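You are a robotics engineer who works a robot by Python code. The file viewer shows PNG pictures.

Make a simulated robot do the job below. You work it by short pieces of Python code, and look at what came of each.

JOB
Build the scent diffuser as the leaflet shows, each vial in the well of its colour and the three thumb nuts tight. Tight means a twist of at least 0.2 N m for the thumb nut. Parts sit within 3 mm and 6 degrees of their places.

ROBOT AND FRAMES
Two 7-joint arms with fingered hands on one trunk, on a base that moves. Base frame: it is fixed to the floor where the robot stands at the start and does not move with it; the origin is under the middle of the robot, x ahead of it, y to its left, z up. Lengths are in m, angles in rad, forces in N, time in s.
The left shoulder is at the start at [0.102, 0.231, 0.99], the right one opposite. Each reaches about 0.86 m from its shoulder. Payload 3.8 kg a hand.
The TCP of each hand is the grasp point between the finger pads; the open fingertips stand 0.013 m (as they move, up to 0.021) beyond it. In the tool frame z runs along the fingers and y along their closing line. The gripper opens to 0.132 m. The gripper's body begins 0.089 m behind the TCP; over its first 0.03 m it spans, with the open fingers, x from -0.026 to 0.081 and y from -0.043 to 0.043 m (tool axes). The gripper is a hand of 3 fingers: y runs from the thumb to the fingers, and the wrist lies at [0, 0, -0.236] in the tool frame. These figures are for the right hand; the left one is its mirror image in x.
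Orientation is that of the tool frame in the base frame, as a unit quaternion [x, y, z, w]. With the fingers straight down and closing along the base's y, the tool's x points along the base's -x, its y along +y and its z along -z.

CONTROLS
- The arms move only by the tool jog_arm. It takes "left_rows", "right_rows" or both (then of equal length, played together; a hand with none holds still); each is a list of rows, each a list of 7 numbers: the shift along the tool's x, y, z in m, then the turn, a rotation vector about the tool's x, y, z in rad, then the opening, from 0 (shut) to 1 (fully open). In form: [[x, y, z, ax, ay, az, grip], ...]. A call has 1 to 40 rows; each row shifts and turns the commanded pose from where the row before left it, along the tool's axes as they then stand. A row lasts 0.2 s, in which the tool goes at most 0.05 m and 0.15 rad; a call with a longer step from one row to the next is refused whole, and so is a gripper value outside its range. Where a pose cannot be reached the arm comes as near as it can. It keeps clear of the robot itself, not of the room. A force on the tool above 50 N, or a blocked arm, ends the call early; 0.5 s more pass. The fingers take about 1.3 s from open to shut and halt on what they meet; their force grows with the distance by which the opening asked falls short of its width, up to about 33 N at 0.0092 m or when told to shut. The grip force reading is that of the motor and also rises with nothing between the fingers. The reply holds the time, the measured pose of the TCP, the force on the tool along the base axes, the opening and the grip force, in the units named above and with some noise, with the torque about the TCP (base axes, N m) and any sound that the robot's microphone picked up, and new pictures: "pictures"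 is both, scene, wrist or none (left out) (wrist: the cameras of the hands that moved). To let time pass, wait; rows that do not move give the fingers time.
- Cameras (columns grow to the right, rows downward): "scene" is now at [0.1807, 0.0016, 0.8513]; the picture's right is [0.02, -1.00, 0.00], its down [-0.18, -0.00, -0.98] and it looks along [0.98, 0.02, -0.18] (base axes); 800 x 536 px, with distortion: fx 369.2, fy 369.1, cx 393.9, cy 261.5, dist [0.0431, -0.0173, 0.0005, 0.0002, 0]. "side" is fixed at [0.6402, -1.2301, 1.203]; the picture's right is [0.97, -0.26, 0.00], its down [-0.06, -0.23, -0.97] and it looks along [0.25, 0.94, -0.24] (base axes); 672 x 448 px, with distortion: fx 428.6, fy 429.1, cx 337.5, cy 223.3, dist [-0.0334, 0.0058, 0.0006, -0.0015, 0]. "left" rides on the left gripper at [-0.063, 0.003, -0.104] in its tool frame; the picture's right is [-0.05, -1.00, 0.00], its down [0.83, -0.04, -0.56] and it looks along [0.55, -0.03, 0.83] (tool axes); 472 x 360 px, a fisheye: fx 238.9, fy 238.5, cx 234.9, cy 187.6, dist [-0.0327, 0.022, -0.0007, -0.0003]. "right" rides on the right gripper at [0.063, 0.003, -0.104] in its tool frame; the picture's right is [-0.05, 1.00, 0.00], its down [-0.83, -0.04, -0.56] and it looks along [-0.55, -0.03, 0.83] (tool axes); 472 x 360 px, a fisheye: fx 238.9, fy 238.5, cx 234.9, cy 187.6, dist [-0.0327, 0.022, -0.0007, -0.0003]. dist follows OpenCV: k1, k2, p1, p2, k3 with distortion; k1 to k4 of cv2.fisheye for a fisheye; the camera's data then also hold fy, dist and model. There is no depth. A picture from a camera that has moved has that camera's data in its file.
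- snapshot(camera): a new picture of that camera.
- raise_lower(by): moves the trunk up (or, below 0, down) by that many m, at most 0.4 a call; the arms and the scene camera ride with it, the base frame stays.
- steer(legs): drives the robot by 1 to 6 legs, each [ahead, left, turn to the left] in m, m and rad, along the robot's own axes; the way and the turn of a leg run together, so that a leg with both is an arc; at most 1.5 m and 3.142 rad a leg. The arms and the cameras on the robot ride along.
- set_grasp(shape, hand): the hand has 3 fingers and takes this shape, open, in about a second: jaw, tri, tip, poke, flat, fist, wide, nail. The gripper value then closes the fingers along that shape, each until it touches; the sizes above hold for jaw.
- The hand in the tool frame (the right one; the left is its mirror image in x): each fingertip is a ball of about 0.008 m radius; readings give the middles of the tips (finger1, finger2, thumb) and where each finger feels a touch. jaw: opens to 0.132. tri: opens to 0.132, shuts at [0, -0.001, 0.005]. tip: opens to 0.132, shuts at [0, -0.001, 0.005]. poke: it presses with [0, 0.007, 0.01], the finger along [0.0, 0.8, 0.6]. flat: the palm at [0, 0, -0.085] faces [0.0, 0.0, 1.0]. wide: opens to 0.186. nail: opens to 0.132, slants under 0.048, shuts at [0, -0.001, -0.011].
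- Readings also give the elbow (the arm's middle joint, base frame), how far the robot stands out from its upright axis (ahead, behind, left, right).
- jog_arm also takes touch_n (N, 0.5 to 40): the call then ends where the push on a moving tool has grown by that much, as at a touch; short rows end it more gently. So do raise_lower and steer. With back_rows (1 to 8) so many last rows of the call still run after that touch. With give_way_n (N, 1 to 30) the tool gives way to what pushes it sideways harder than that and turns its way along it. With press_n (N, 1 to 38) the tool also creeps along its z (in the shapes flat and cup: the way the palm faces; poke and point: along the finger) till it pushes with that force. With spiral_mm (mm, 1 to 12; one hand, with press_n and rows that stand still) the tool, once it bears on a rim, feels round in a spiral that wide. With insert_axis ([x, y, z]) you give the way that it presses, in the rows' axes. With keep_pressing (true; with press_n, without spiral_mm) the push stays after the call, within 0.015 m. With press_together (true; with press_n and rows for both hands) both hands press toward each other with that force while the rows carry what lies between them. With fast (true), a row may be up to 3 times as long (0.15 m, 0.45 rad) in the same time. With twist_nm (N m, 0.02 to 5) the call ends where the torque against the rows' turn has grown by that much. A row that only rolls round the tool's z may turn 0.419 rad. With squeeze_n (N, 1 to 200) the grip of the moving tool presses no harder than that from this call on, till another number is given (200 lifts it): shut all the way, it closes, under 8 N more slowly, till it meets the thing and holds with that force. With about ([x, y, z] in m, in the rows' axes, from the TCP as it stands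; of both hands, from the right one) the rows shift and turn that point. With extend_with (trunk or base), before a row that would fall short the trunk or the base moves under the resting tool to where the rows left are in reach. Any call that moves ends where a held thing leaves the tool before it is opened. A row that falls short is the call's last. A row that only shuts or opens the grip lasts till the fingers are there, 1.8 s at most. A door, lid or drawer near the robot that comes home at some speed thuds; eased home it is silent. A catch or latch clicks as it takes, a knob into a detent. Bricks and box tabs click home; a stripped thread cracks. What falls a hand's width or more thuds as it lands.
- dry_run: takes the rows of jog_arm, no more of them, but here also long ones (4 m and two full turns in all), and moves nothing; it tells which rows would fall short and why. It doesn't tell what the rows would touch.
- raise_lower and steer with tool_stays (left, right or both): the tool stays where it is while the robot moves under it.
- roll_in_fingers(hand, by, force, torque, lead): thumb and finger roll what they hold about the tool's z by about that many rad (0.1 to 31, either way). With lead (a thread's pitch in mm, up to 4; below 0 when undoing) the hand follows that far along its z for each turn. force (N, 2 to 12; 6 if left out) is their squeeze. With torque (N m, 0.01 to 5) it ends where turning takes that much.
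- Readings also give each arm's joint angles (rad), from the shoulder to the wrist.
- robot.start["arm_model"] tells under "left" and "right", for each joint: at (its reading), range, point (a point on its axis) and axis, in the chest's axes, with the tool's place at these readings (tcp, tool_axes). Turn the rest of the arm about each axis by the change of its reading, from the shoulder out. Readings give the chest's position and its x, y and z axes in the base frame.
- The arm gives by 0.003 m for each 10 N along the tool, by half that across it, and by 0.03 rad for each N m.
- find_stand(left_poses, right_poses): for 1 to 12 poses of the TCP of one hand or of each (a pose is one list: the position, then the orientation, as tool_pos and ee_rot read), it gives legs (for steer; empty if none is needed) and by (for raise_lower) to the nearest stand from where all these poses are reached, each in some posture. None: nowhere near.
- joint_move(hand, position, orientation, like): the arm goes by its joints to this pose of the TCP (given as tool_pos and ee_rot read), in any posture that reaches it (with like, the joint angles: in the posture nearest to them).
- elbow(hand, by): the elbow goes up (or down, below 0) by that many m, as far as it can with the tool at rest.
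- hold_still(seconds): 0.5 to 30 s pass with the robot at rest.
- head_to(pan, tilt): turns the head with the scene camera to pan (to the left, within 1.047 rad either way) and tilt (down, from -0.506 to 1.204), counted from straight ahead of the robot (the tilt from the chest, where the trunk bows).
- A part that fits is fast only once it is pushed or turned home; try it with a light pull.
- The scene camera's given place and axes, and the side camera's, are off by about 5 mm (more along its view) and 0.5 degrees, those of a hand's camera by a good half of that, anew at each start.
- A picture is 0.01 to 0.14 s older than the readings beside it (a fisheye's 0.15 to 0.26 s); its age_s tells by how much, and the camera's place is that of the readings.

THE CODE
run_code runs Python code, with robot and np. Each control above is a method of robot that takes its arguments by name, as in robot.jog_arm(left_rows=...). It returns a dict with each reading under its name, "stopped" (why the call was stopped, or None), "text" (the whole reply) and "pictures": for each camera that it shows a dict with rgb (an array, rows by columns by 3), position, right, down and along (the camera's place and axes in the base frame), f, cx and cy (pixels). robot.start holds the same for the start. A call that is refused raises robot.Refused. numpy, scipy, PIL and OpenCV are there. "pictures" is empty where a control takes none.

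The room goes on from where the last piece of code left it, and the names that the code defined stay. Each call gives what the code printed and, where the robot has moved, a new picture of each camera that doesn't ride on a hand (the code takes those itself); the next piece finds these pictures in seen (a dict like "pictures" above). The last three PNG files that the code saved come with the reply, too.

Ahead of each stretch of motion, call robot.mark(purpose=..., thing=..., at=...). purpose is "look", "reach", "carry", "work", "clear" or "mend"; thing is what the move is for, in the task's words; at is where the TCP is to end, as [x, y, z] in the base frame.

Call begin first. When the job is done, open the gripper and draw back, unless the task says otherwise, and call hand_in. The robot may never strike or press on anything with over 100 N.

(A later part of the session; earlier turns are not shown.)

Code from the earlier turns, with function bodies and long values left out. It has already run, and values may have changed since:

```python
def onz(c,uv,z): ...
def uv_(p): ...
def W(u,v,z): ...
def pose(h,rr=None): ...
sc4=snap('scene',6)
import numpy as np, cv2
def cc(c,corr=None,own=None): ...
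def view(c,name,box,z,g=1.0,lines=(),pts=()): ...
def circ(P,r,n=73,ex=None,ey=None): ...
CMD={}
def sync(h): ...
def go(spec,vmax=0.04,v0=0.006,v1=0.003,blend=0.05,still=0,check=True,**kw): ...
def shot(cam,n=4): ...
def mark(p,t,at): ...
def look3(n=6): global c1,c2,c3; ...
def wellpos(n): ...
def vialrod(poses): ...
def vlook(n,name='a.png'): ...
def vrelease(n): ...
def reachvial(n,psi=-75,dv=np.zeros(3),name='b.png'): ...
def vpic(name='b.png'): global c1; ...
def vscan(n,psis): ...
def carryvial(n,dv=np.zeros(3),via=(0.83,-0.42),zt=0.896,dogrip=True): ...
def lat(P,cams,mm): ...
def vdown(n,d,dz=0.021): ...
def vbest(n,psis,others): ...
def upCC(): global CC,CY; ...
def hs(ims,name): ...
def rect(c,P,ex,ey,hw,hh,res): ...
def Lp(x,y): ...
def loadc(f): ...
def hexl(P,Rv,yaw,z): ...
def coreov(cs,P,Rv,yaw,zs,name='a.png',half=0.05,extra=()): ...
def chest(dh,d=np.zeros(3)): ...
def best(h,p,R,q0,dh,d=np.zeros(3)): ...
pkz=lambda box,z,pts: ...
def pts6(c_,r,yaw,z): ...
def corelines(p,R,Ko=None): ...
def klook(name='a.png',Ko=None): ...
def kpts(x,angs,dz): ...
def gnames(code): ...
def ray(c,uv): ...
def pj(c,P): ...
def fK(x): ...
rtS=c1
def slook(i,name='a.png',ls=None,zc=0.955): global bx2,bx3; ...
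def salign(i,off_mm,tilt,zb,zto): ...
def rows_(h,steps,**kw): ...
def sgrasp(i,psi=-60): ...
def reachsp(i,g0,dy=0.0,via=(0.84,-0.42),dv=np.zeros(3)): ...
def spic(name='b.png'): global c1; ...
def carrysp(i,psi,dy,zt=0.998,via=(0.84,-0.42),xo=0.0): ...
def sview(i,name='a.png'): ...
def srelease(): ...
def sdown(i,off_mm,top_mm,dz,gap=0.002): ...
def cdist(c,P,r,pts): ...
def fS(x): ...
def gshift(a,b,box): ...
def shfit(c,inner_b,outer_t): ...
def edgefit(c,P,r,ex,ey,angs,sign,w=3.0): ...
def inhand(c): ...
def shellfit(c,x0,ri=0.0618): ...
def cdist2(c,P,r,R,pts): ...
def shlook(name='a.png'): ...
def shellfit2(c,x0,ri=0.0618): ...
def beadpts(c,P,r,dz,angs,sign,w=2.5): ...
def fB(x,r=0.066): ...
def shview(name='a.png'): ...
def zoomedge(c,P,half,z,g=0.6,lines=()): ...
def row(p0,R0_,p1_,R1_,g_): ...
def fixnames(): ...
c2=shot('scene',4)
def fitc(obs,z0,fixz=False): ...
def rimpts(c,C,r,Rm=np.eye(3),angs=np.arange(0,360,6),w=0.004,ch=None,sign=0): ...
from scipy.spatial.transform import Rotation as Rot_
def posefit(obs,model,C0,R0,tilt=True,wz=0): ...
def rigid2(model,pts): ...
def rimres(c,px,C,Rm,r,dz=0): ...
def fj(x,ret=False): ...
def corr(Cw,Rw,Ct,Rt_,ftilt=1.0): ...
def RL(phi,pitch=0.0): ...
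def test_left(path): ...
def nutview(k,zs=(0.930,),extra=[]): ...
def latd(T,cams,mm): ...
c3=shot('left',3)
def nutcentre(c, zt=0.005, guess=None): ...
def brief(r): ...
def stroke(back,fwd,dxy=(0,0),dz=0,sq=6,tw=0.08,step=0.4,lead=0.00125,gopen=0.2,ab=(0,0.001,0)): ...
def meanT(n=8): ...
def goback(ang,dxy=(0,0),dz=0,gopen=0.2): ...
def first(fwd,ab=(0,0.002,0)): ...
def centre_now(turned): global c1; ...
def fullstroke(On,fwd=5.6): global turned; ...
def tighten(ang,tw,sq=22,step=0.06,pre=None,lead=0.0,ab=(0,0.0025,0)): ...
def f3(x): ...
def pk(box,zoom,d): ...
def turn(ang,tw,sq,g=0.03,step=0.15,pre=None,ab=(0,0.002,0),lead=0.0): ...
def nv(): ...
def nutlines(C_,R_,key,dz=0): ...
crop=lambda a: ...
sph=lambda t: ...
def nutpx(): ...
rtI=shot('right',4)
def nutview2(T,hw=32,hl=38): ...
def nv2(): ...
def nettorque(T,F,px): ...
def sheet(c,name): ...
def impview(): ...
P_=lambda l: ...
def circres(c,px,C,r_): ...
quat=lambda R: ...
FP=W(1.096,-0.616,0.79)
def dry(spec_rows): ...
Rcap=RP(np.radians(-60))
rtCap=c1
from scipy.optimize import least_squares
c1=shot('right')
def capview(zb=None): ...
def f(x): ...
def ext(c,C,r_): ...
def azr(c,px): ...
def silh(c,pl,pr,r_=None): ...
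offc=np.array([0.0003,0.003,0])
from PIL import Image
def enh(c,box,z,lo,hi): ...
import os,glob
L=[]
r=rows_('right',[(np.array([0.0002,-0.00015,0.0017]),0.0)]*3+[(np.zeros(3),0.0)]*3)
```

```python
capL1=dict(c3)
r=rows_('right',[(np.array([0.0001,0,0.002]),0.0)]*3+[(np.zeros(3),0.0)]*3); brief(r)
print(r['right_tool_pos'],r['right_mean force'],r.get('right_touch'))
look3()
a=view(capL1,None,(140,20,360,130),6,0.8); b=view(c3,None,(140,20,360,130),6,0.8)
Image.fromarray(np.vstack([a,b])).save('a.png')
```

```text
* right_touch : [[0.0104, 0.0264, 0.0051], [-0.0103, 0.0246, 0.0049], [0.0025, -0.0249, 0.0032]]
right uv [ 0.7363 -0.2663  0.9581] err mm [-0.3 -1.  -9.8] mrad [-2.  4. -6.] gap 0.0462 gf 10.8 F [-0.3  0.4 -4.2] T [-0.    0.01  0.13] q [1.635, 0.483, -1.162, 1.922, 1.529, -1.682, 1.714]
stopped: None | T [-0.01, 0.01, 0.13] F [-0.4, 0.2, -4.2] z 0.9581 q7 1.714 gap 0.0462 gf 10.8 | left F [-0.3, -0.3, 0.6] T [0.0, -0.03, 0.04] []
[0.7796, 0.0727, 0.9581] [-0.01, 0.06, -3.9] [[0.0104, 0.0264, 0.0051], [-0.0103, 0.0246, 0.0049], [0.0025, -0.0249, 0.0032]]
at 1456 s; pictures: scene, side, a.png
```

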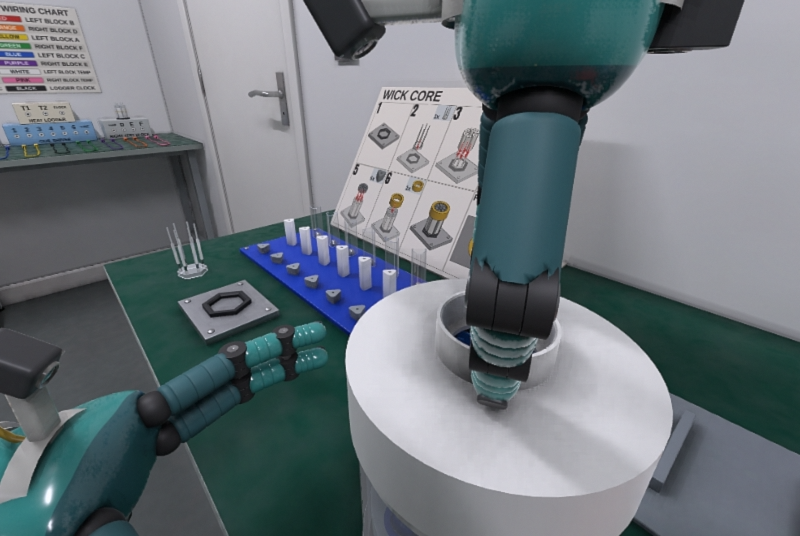

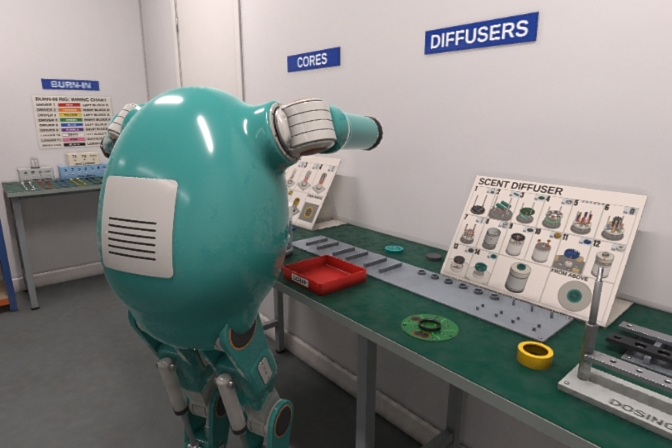

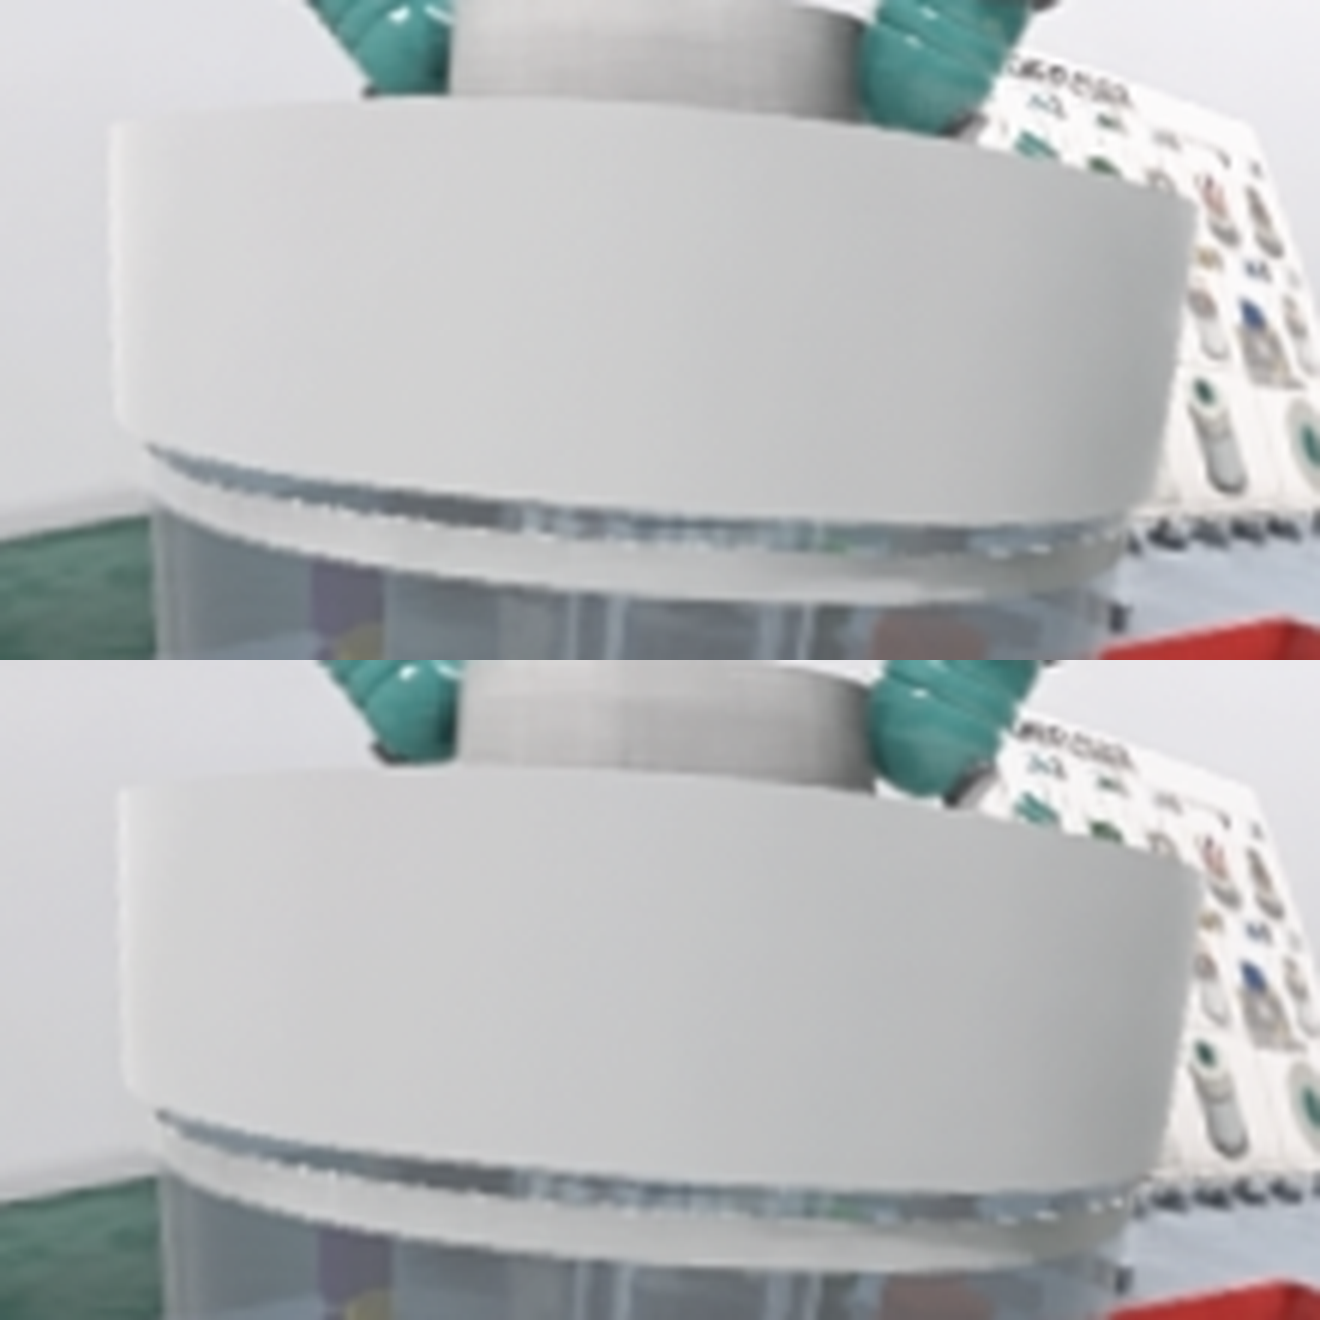

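```python
print(uv_(FP))
lnF=[circ(FP,0.022),circ(np.r_[FP[:2],0.7805],0.022)]
q=pj(rtCap,FP)[0]; bF=(int(q[0])-30,int(q[1])-22,int(q[0])+30,int(q[1])+22)
view(rtCap,'a.png',bF,16,0.7,lines=lnF); print(bF)
L=[]
for k,v in list(globals().items()):
    if isinstance(v,dict) and 'rgb' in v:
        try:
            q=pj(v,FP)[0]; dd=FP-np.array(v['position'])
            if dd@np.array(v['along'])>0 and 10<q[0]<v['rgb'].shape[1]-10 and 10<q[1]<v['rgb'].shape[0]-10:
                L.append((round(np.linalg.norm(dd)/v['f'],5),k,v['rgb'].shape,q.round(0)))
        except Exception as e: pass
for l in sorted(L,key=lambda t:t[0])[:25]: print(l)
```

```text
[ 1.096 -0.616  0.79 ]
(139, 267, 199, 311)
(np.float64(0.00097), 'c_2', (360, 472, 3), array([450., 110.]))
(np.float64(0.00111), 'c1b', (360, 472, 3), array([322., 299.]))
(np.float64(0.00117), 'c1_0', (360, 472, 3), array([309., 308.]))
(np.float64(0.00121), 'rtK', (360, 472, 3), array([317., 270.]))
(np.float64(0.0013), 'rtN', (360, 472, 3), array([301., 268.]))
(np.float64(0.00141), 'rtN2', (360, 472, 3), array([344., 297.]))
(np.float64(0.00147), 'sc4', (536, 800, 3), array([305., 264.]))
(np.float64(0.00147), 'rtC', (360, 472, 3), array([246., 312.]))
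(np.float64(0.00147), 'c_', (536, 800, 3), array([304., 264.]))
(np.float64(0.00147), 'capT0', (360, 472, 3), array([165., 309.]))
(np.float64(0.00154), 'sc3', (536, 800, 3), array([676., 450.]))
(np.float64(0.00155), 'rtCap', (360, 472, 3), array([170., 290.]))
(np.float64(0.00179), 'sc2', (536, 800, 3), array([612., 390.]))
(np.float64(0.00187), 'rtI', (360, 472, 3), array([447., 234.]))
(np.float64(0.0019), 'rtP', (360, 472, 3), array([190., 338.]))
(np.float64(0.00208), 'shG', (360, 472, 3), array([299., 313.]))
(np.float64(0.00209), 'shL', (360, 472, 3), array([298., 306.]))
(np.float64(0.00209), 'shM', (360, 472, 3), array([298., 306.]))
(np.float64(0.00219), 'rtD', (360, 472, 3), array([295., 286.]))
(np.float64(0.00227), 'rt5', (360, 472, 3), array([174., 203.]))
(np.float64(0.00237), 'cC2', (360, 472, 3), array([451., 219.]))
(np.float64(0.00242), 'cC1', (360, 472, 3), array([414., 257.]))
(np.float64(0.00248), 'cB0', (360, 472, 3), array([231., 319.]))
(np.float64(0.00248), 'cB1', (360, 472, 3), array([277., 316.]))
(np.float64(0.00249), 'cC0', (360, 472, 3), array([285., 316.]))
at 1456 s; pictures: a.png
```

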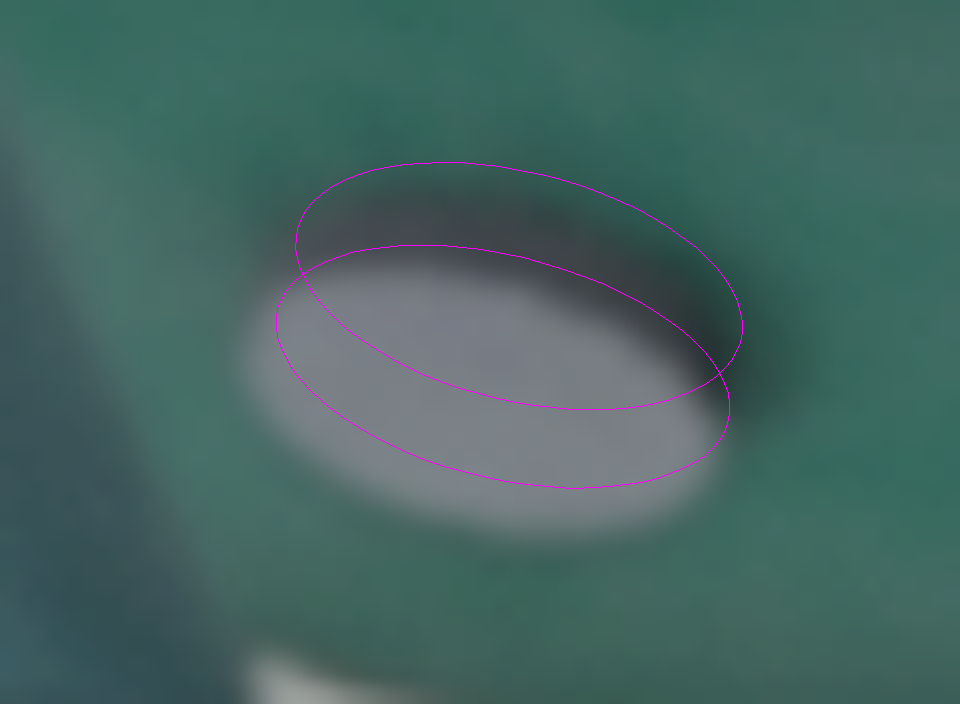

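```python
ims=[];bxs={}
for nm in ['sc4','sc3','rtK','rtN']:
    c=globals()[nm]; q=pj(c,FP)[0]; b=(int(q[0])-28,int(q[1])-22,int(q[0])+28,int(q[1])+22); bxs[nm]=b
    ims.append(view(c,None,b,12,0.6,lines=lnF))
Image.fromarray(np.vstack([np.hstack(ims[:2]),np.hstack(ims[2:])])).save('a.png'); print(bxs)
```

```text
{'sc4': (276, 242, 332, 286), 'sc3': (648, 428, 704, 472), 'rtK': (288, 248, 344, 292), 'rtN': (273, 246, 329, 290)}
at 1456 s; pictures: a.png
```

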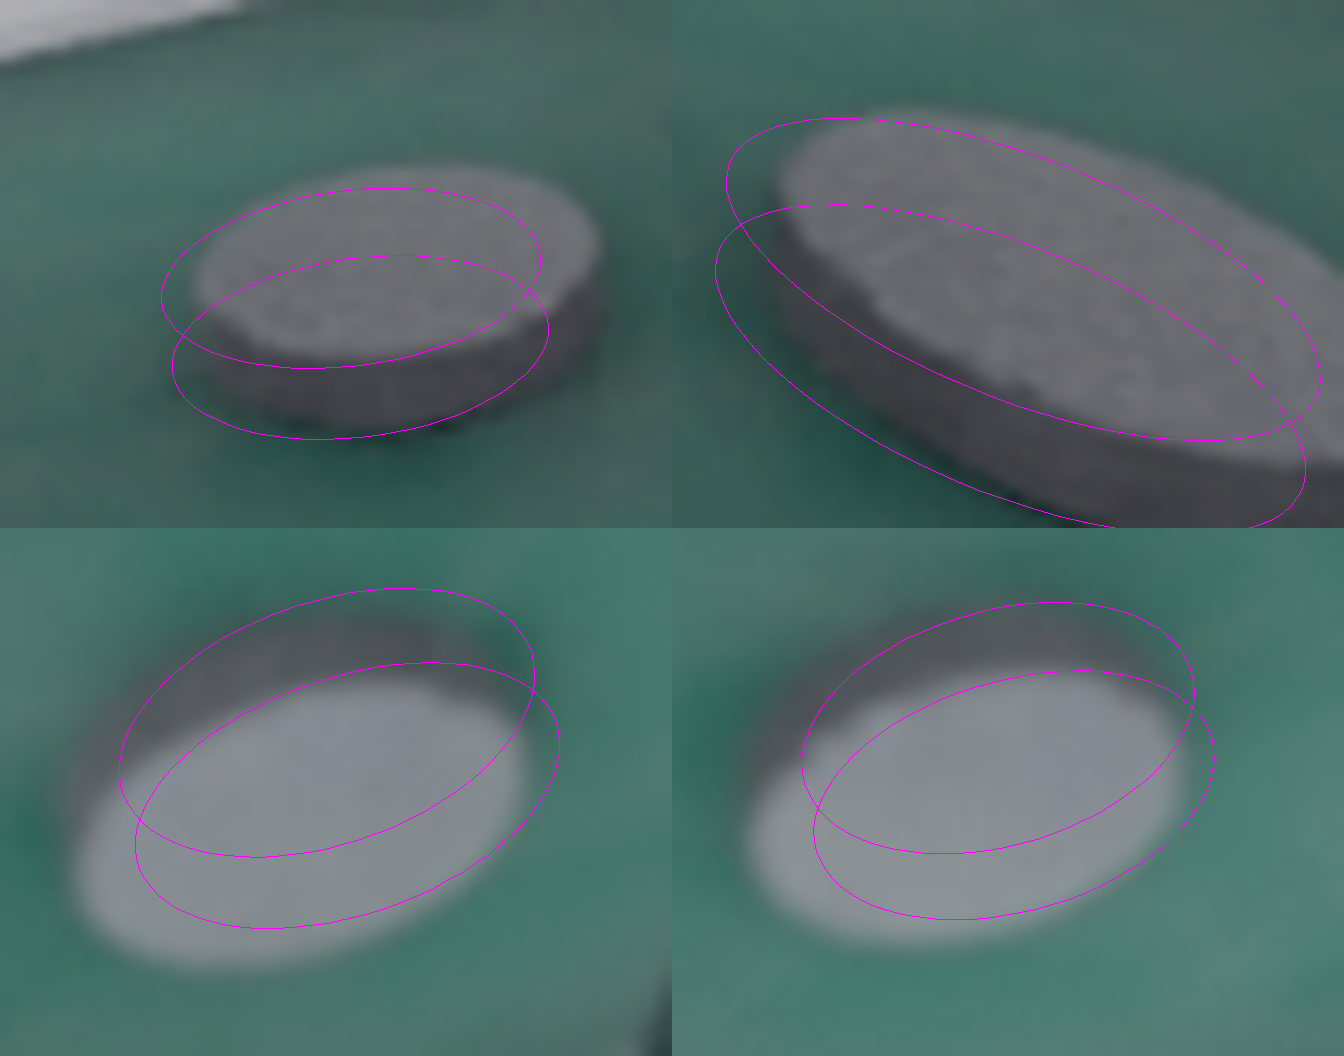

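```python
FP1=onz(cc(rtCap),np.array([481/16+139,402/16+267]),0.7905).ravel(); print(uv_(FP1))
p,R=pose('right')
CapTop=p+R@np.array([offc[0],offc[1],0.0166]); print('cap top',uv_(CapTop))
mark('clear','white cap',p+[0,0,0.04])
r=rows_('right',[(np.array([0,0,-0.0015]),0.36),(np.zeros(3),0.43),(np.array([0,0,0.002]),0.47),(np.array([0,0,0.006]),0.47)]); brief(r)
sync('right')
p0,R0=CMD['right']
Rf=Rcap@Rot_.from_rotvec([-0.016,0,0]).as_matrix()
tgt=FP1-Rcap@np.array([0,0.002,0]); tgt[2]=0.835
mark('reach','filter pad',np.r_[tgt[:2],0.796])
w1=p0+[0,0,0.025]
w2=p0+0.3*(tgt-p0); w2[2]=0.985
w3=p0+0.8*(tgt-p0); w3[2]=0.90
r=go({'right':[(w1,Rcap,0.47),(w2,Rcap,0.46),(w3,Rf,0.45),(tgt,Rf,0.45)]},vmax=0.04,v0=0.008,v1=0.004,still=2); brief(r)
look3()
lnF=[circ(FP1,0.0237),circ(np.r_[FP1[:2],0.7805],0.0237)]
view(c1,'a.png',(140,90,340,250),7,0.7,lines=lnF)
lnC=[circ(CapTop,0.0683),circ(CapTop+[0,0,0.0156],0.0264)]
view(c2,'b.png',(400,260,600,420),7,0.9,lines=lnC)
view(c3,'c.png',(130,0,370,150),6,0.8,lines=lnC)
```

```text
[ 1.0966 -0.6229  0.7905]
cap top [ 0.7388 -0.2645  0.9415]
right uv [ 0.7351 -0.2664  0.9654] err mm [-1.4 -1.2 -9. ] mrad [ -2.   4. -10.] gap 0.0608 gf 0.0 F [ 0.2 -0.1 -0.4] T [-0.03  0.01  0.01] q [1.646, 0.487, -1.15, 1.923, 1.543, -1.693, 1.719]
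stopped: None | T [-0.03, 0.0, 0.01] F [0.2, 0.0, -0.4] z 0.9654 q7 1.719 gap 0.0608 gf 0.0 | left F [0.7, 0.1, 0.8] T [-0.02, -0.03, -0.02] []
right uv [ 1.0977 -0.6228  0.8361] err mm [2.8 1.2 1.1] mrad [-6.  1. -0.] gap 0.0594 gf 0.1 F [ 0.7 -0.3  0.6] T [0.02 0.02 0.02] q [1.079, 1.325, -1.054, 1.431, 1.52, -1.323, 0.3]
stopped: None | T [0.01, 0.03, 0.02] F [0.8, 0.0, 0.6] z 0.8361 q7 0.3 gap 0.0594 gf 0.1 | left F [-0.2, 0.7, 0.7] T [0.01, -0.04, 0.02] []
at 1462 s; pictures: scene, side, a.png, b.png, c.png
```

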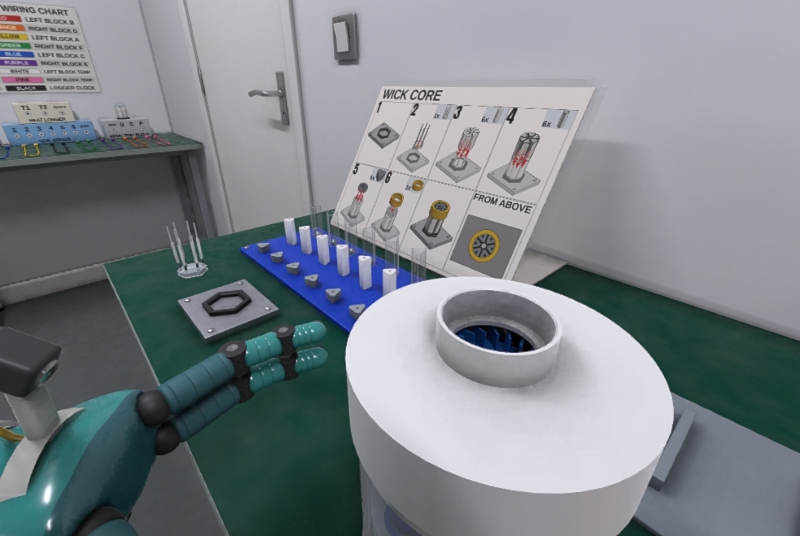

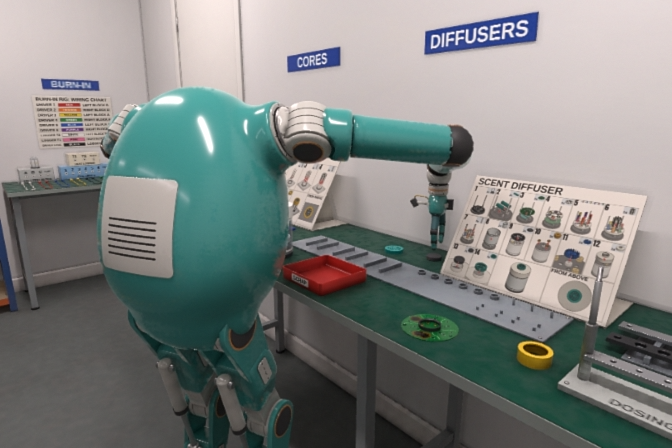

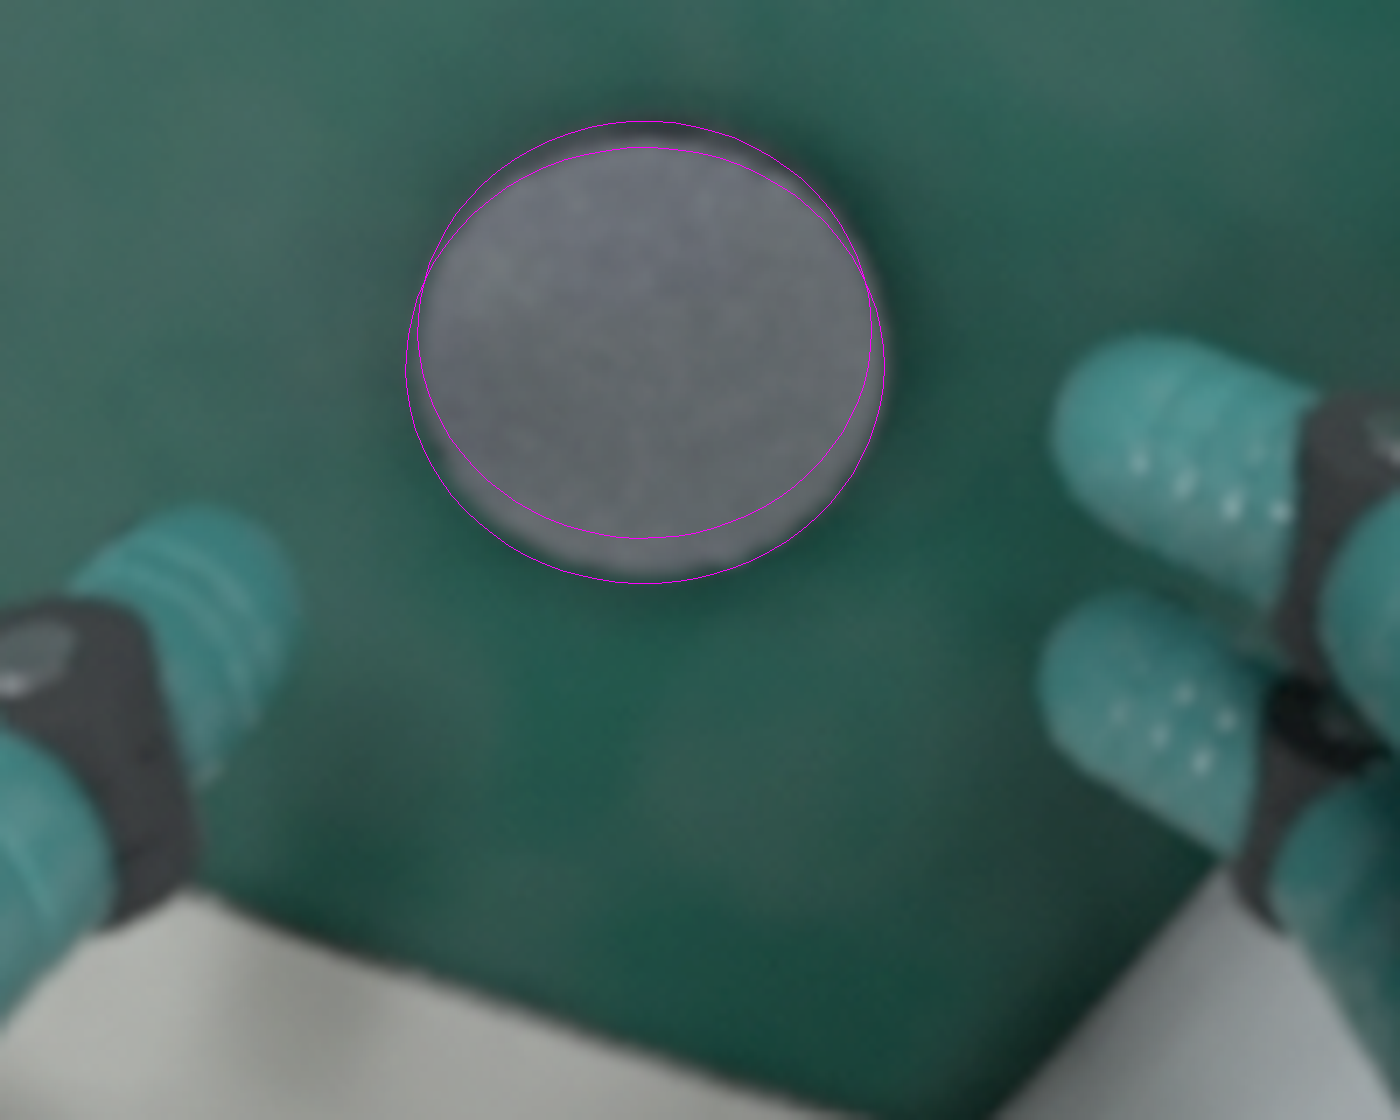

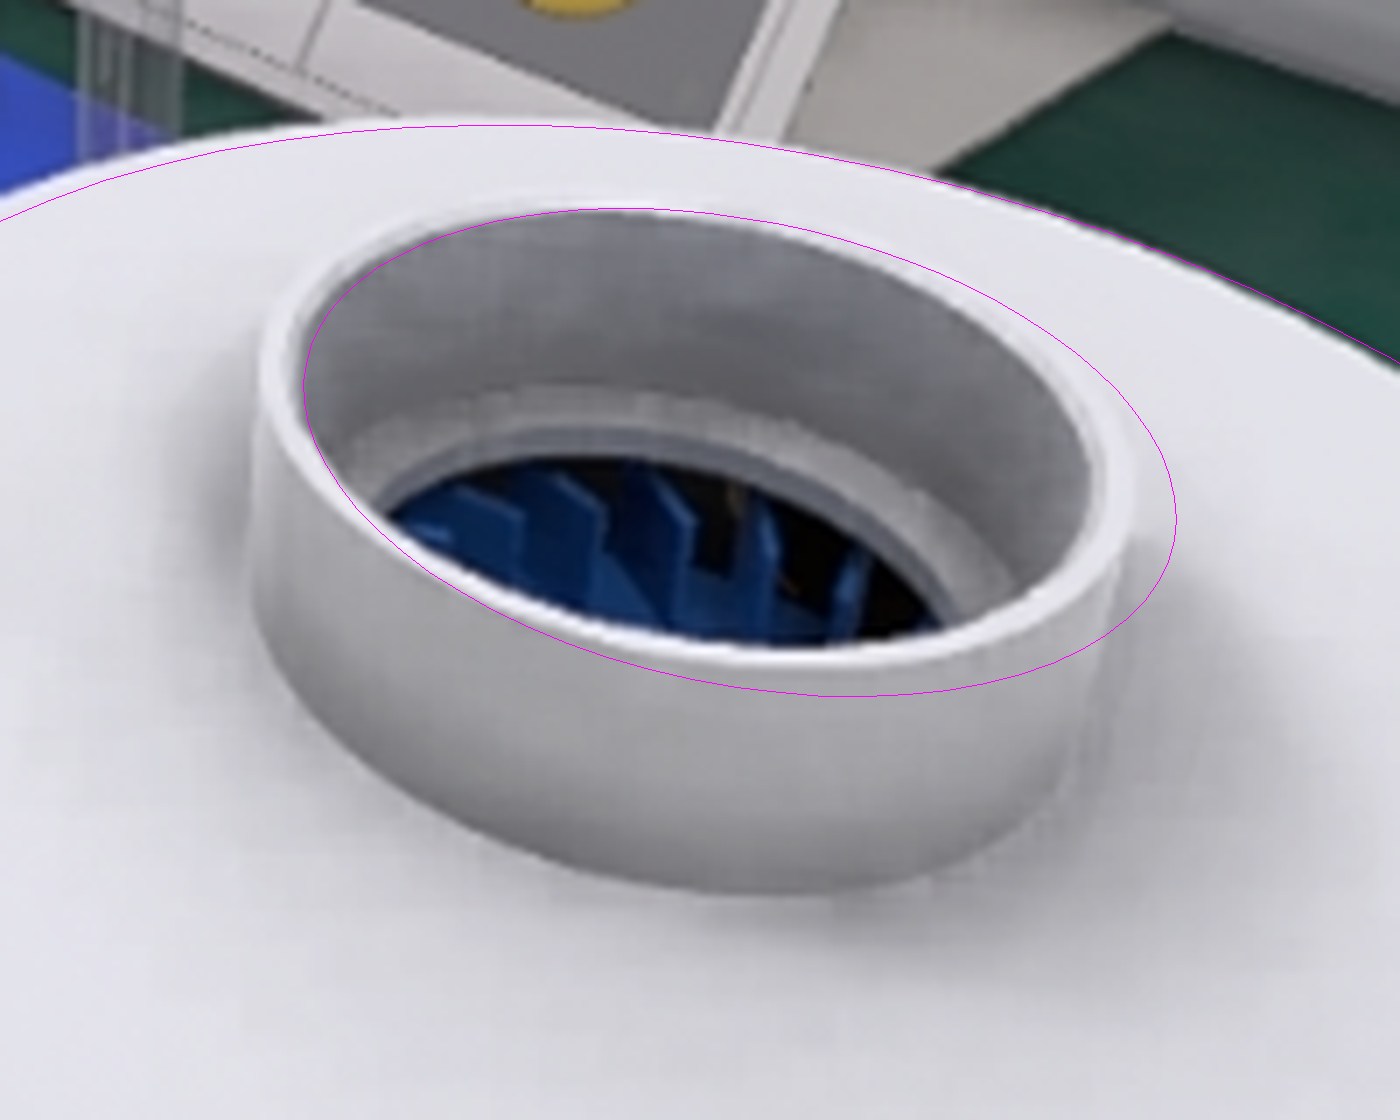

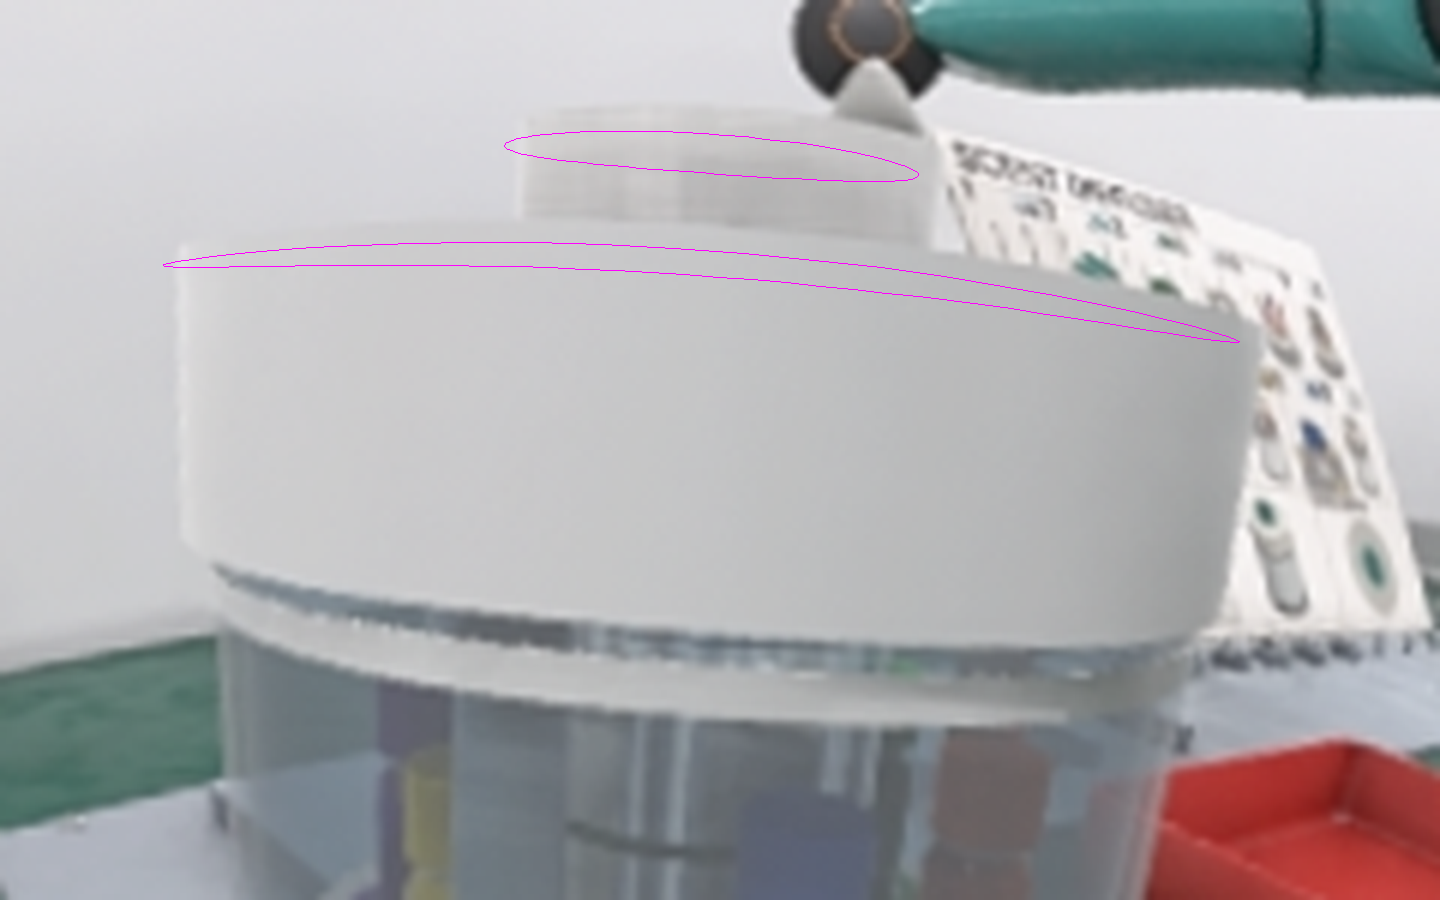

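```python
chimS=dict(c2); chimL=dict(c3)
p,R=pose('right')
def fitc(c,C,ex,box,z,r0,freez=False):
    def f(x):
        Q=pj(c,circ(C+np.r_[x[0],x[1],0]*1e-3,x[2]*1e-3,721))
        return np.array([Q[:,0].min(),Q[:,0].max(),Q[:,1].min(),Q[:,1].max()])-(np.array(ex)/z+[box[0],box[0],box[1],box[1]]-0.5+0.5/z)
    s=least_squares(f,[0,0,r0*1e3]); print('fit',s.x.round(2),s.fun.round(2)); return C+np.r_[s.x[:2]*1e-3,0],s.x[2]*1e-3
# check the pixel convention on the overlay itself
_=fitc(c1,FP1,[405,885,148,583],(140,90),7,0.0237)
FP2,rF=fitc(c1,FP1,[410,887,139,575],(140,90),7,0.0237)
print((R.T@(FP2-p)).round(4), (FP2-p).round(4))
```

```text
fit [ 0.    0.01 23.71] [ 0.1  -0.1  -0.11  0.12]
fit [-0.53  0.87 23.58] [-0.  0.  0. -0.]
[ 0.0015 -0.0011  0.0456] [-0.0014  0.0003 -0.0456]
at 1462 s; pictures: none, as the robot has not moved
```

```python
d=(FP2-p)-Rcap@np.array([0.0003,0.003,0]); d[2]=0; print(d)
steps=[(d/3+np.array([0,0,-0.005]),0.45)]*3+[(np.array([0,0,-0.005]),0.45)]*3+[(np.array([0,0,-0.003]),0.45)]*2+[(np.array([0,0,-0.0012]),0.45)]*8+[(np.zeros(3),0.45)]*2
r=rows_('right',steps,touch_n=2.0); brief(r)
print(r['right_fingertips'])
c1=shot('right')
lnF=[circ(FP2,rF),circ(np.r_[FP2[:2],0.7805],rF)]
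view(c1,'a.png',(140,90,340,250),7,0.7,lines=lnF)
```

```text
[-0.0029 -0.0024  0.    ]
STOPPED: stopped in row 16 (right hand): the force on the tool changed by as much as was asked; the commanded pose now lies on the row's line, as far along as the tool got
  * right_touch : [None, None, [0.0047, -0.0425, 0.014]]
  * stopped in row 16 (right hand) : the force on the tool changed by as much as was asked; the commanded pose now lies on the row's line, as far along as the tool got
right uv [ 1.0927 -0.6232  0.7941] err mm [1.4 1.6 4.7] mrad [-7. -0.  2.] gap 0.0594 gf 0.0 F [-0.5 -0.6 -0.1] T [ 0.   -0.01  0.01] q [1.021, 1.279, -1.068, 1.4, 1.48, -1.253, 0.3]
stopped: stopped in row 16 (right hand): the force on the tool changed by as much as was asked; the commanded pose now lies on the row's line, as far along as the tool got | T [0.01, -0.01, 0.01] F [-0.2, -0.8, -0.1] z 0.7941 q7 0.3 gap 0.0594 gf 0.0 | left F [-0.7, 0.6, -0.2] T [-0.03, -0.01, -0.03] []
[[0.012, 0.0381, 0.0051], [-0.0127, 0.0382, 0.0053], [-0.0002, -0.039, 0.0039]]
at 1465 s; pictures: scene, side, a.png
```

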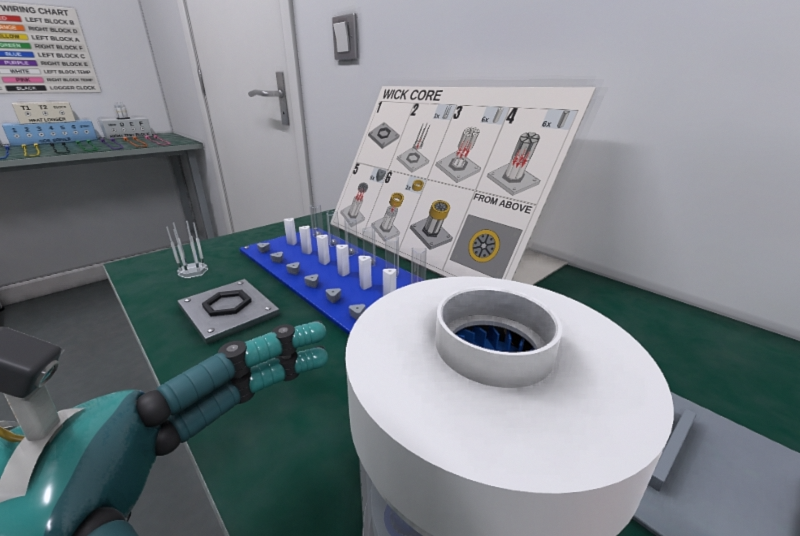

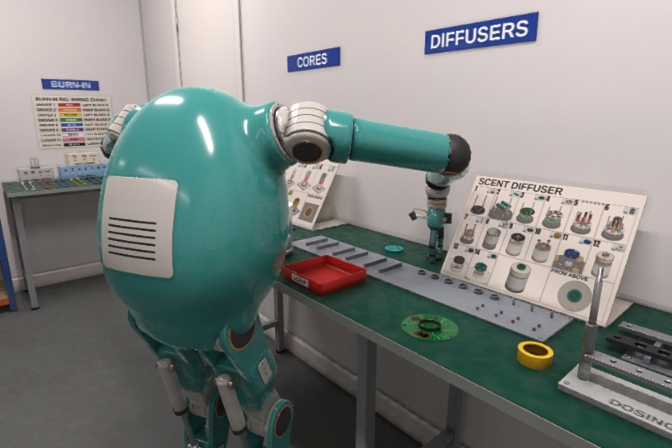

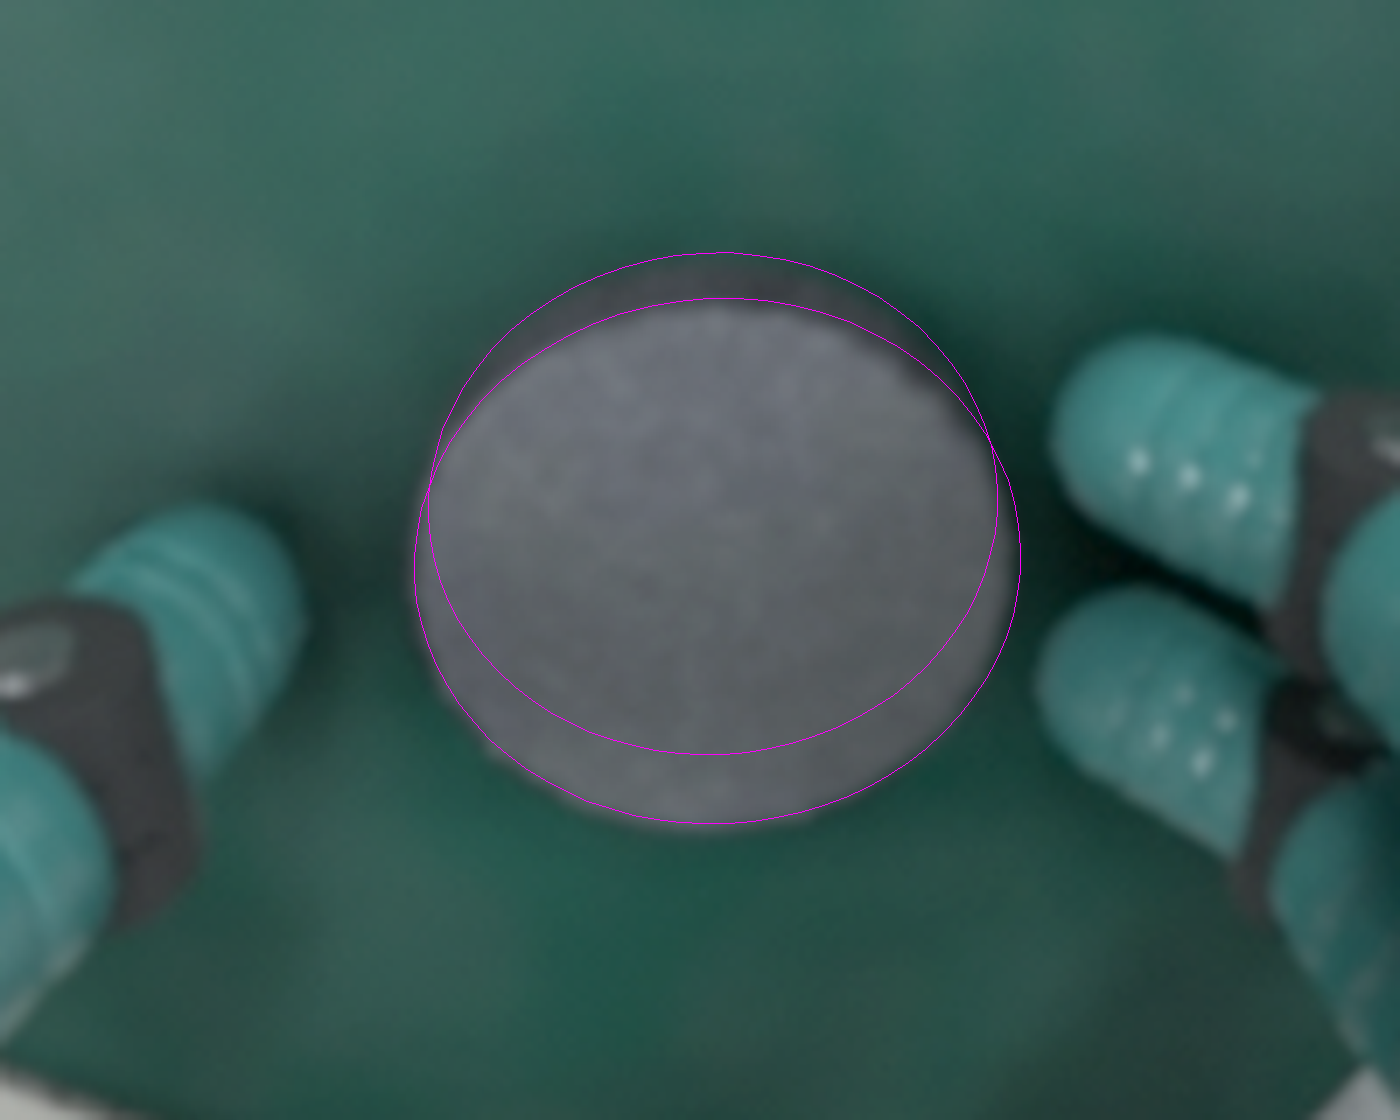

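```python
p,R=pose('right')
d=Rcap@np.array([0,0.0012,0]); d[2]=-0.0003
r=rows_('right',[(d,0.41),(np.zeros(3),0.0),(np.zeros(3),0.0),(np.zeros(3),0.0)],squeeze_n=5); brief(r)
print(r['right_fingertips'])
c1=shot('right'); filt0=dict(c1); pF0,RF0=pose('right')
view(c1,'a.png',(140,90,340,250),7,0.7,lines=lnF)
```

```text
* right_touch : [[0.0087, 0.0225, 0.0064], [-0.0093, 0.0212, 0.0072], [0.0006, -0.0233, 0.0056]]
right uv [ 1.0927 -0.6236  0.796 ] err mm [-1.1 -1.   2.2] mrad [0. 0. 0.] gap 0.0396 gf 4.9 F [ 0.1 -0.3  1.5] T [-0.04  0.02 -0.01] q [1.023, 1.276, -1.068, 1.396, 1.48, -1.255, 0.3]
stopped: None | T [-0.04, 0.0, -0.01] F [0.2, -0.2, 1.5] z 0.796 q7 0.3 gap 0.0396 gf 4.9 | left F [0.4, -0.1, -0.2] T [0.02, 0.0, -0.03] []
[[0.0127, 0.0279, 0.0042], [-0.0124, 0.0276, 0.005], [-0.0002, -0.0278, 0.0037]]
at 1467 s; pictures: scene, side, a.png
```

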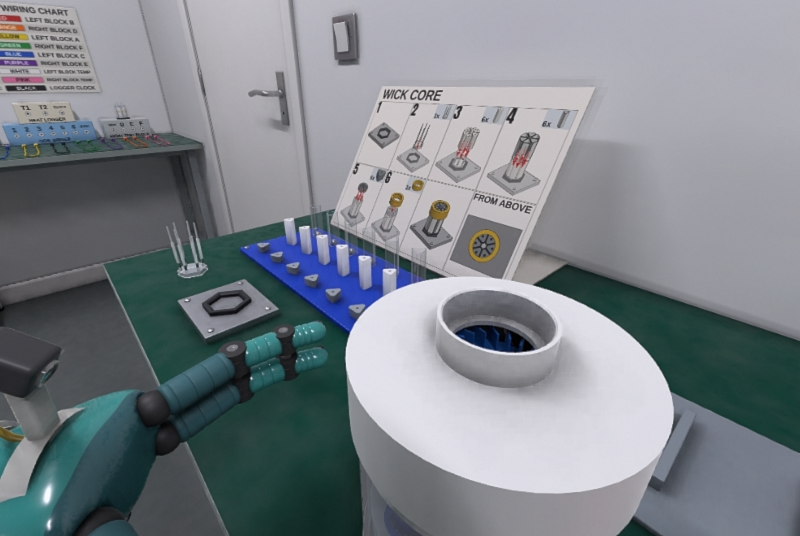

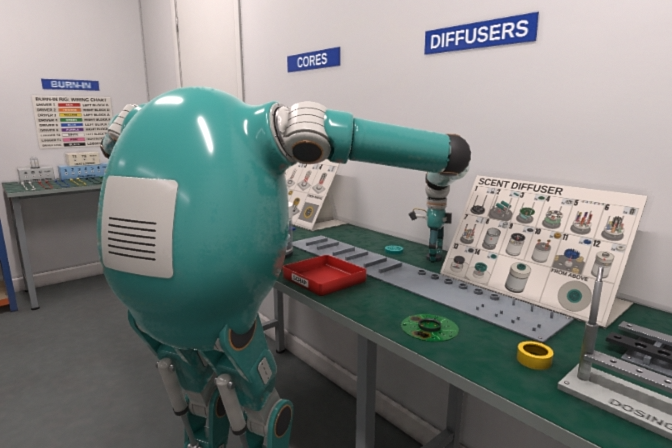

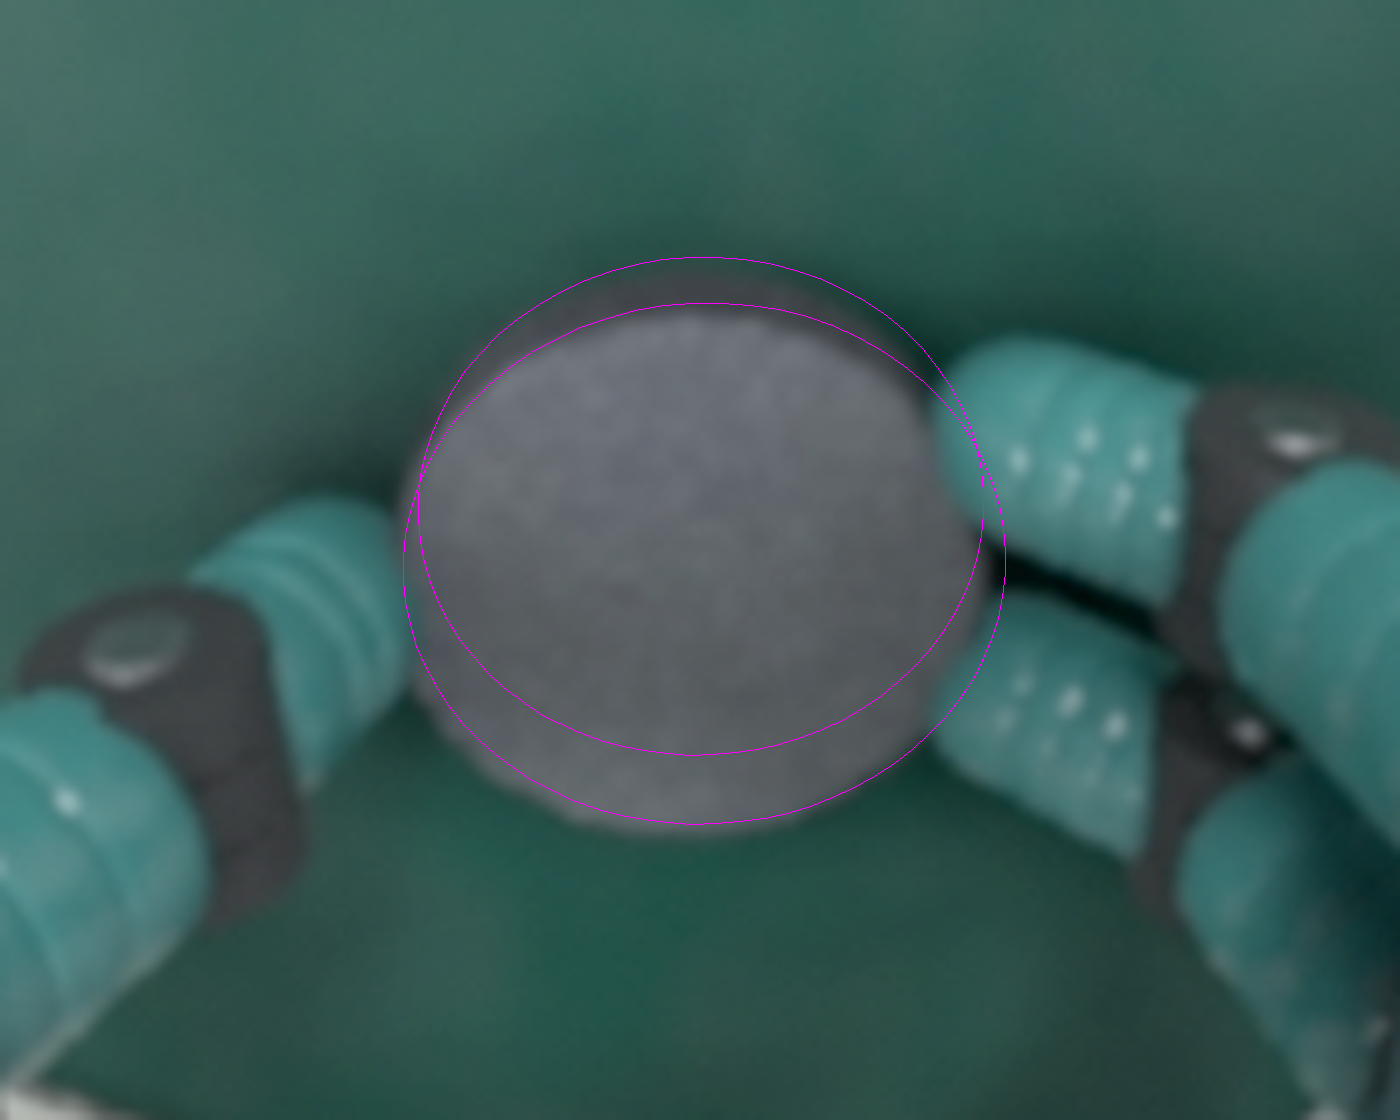

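```python
mark('carry','filter pad',CapTop+[0,0,0.028])
r=rows_('right',[(np.array([0,0,0.003]),0.0),(np.array([0,0,0.006]),0.0),(np.array([0,0,0.008]),0.0),(np.array([0,0,0.006]),0.0),(np.zeros(3),0.0),(np.zeros(3),0.0)]); brief(r)
print(r['right_fingertips'])
c1=shot('right'); filt1=dict(c1)
a=view(filt0,None,(170,110,310,230),6,0.7); b=view(c1,None,(170,110,310,230),6,0.7); hs([a,b],'a.png')
sd=shot('side'); view(sd,'b.png',(400,210,480,280),12,0.8)
```

```text
* right_touch : [[0.0088, 0.022, 0.006], [-0.0093, 0.0224, 0.0061], [0.0, -0.0209, 0.0055]]
right uv [ 1.094  -0.6231  0.8175] err mm [ 0.2 -0.5  0.7] mrad [ 0.  0. -2.] gap 0.0396 gf 5.5 F [ 0.1 -0.5  0.2] T [ 0.01 -0.02  0.  ] q [1.044, 1.309, -1.051, 1.428, 1.497, -1.295, 0.307]
stopped: None | T [0.02, -0.01, 0.0] F [0.3, -0.4, 0.2] z 0.8175 q7 0.307 gap 0.0396 gf 5.5 | left F [0.5, 0.4, 0.2] T [0.0, -0.02, -0.01] []
[[0.0127, 0.0279, 0.0042], [-0.0124, 0.0276, 0.005], [-0.0002, -0.0278, 0.0037]]
at 1469 s; pictures: scene, side, a.png, b.png
```

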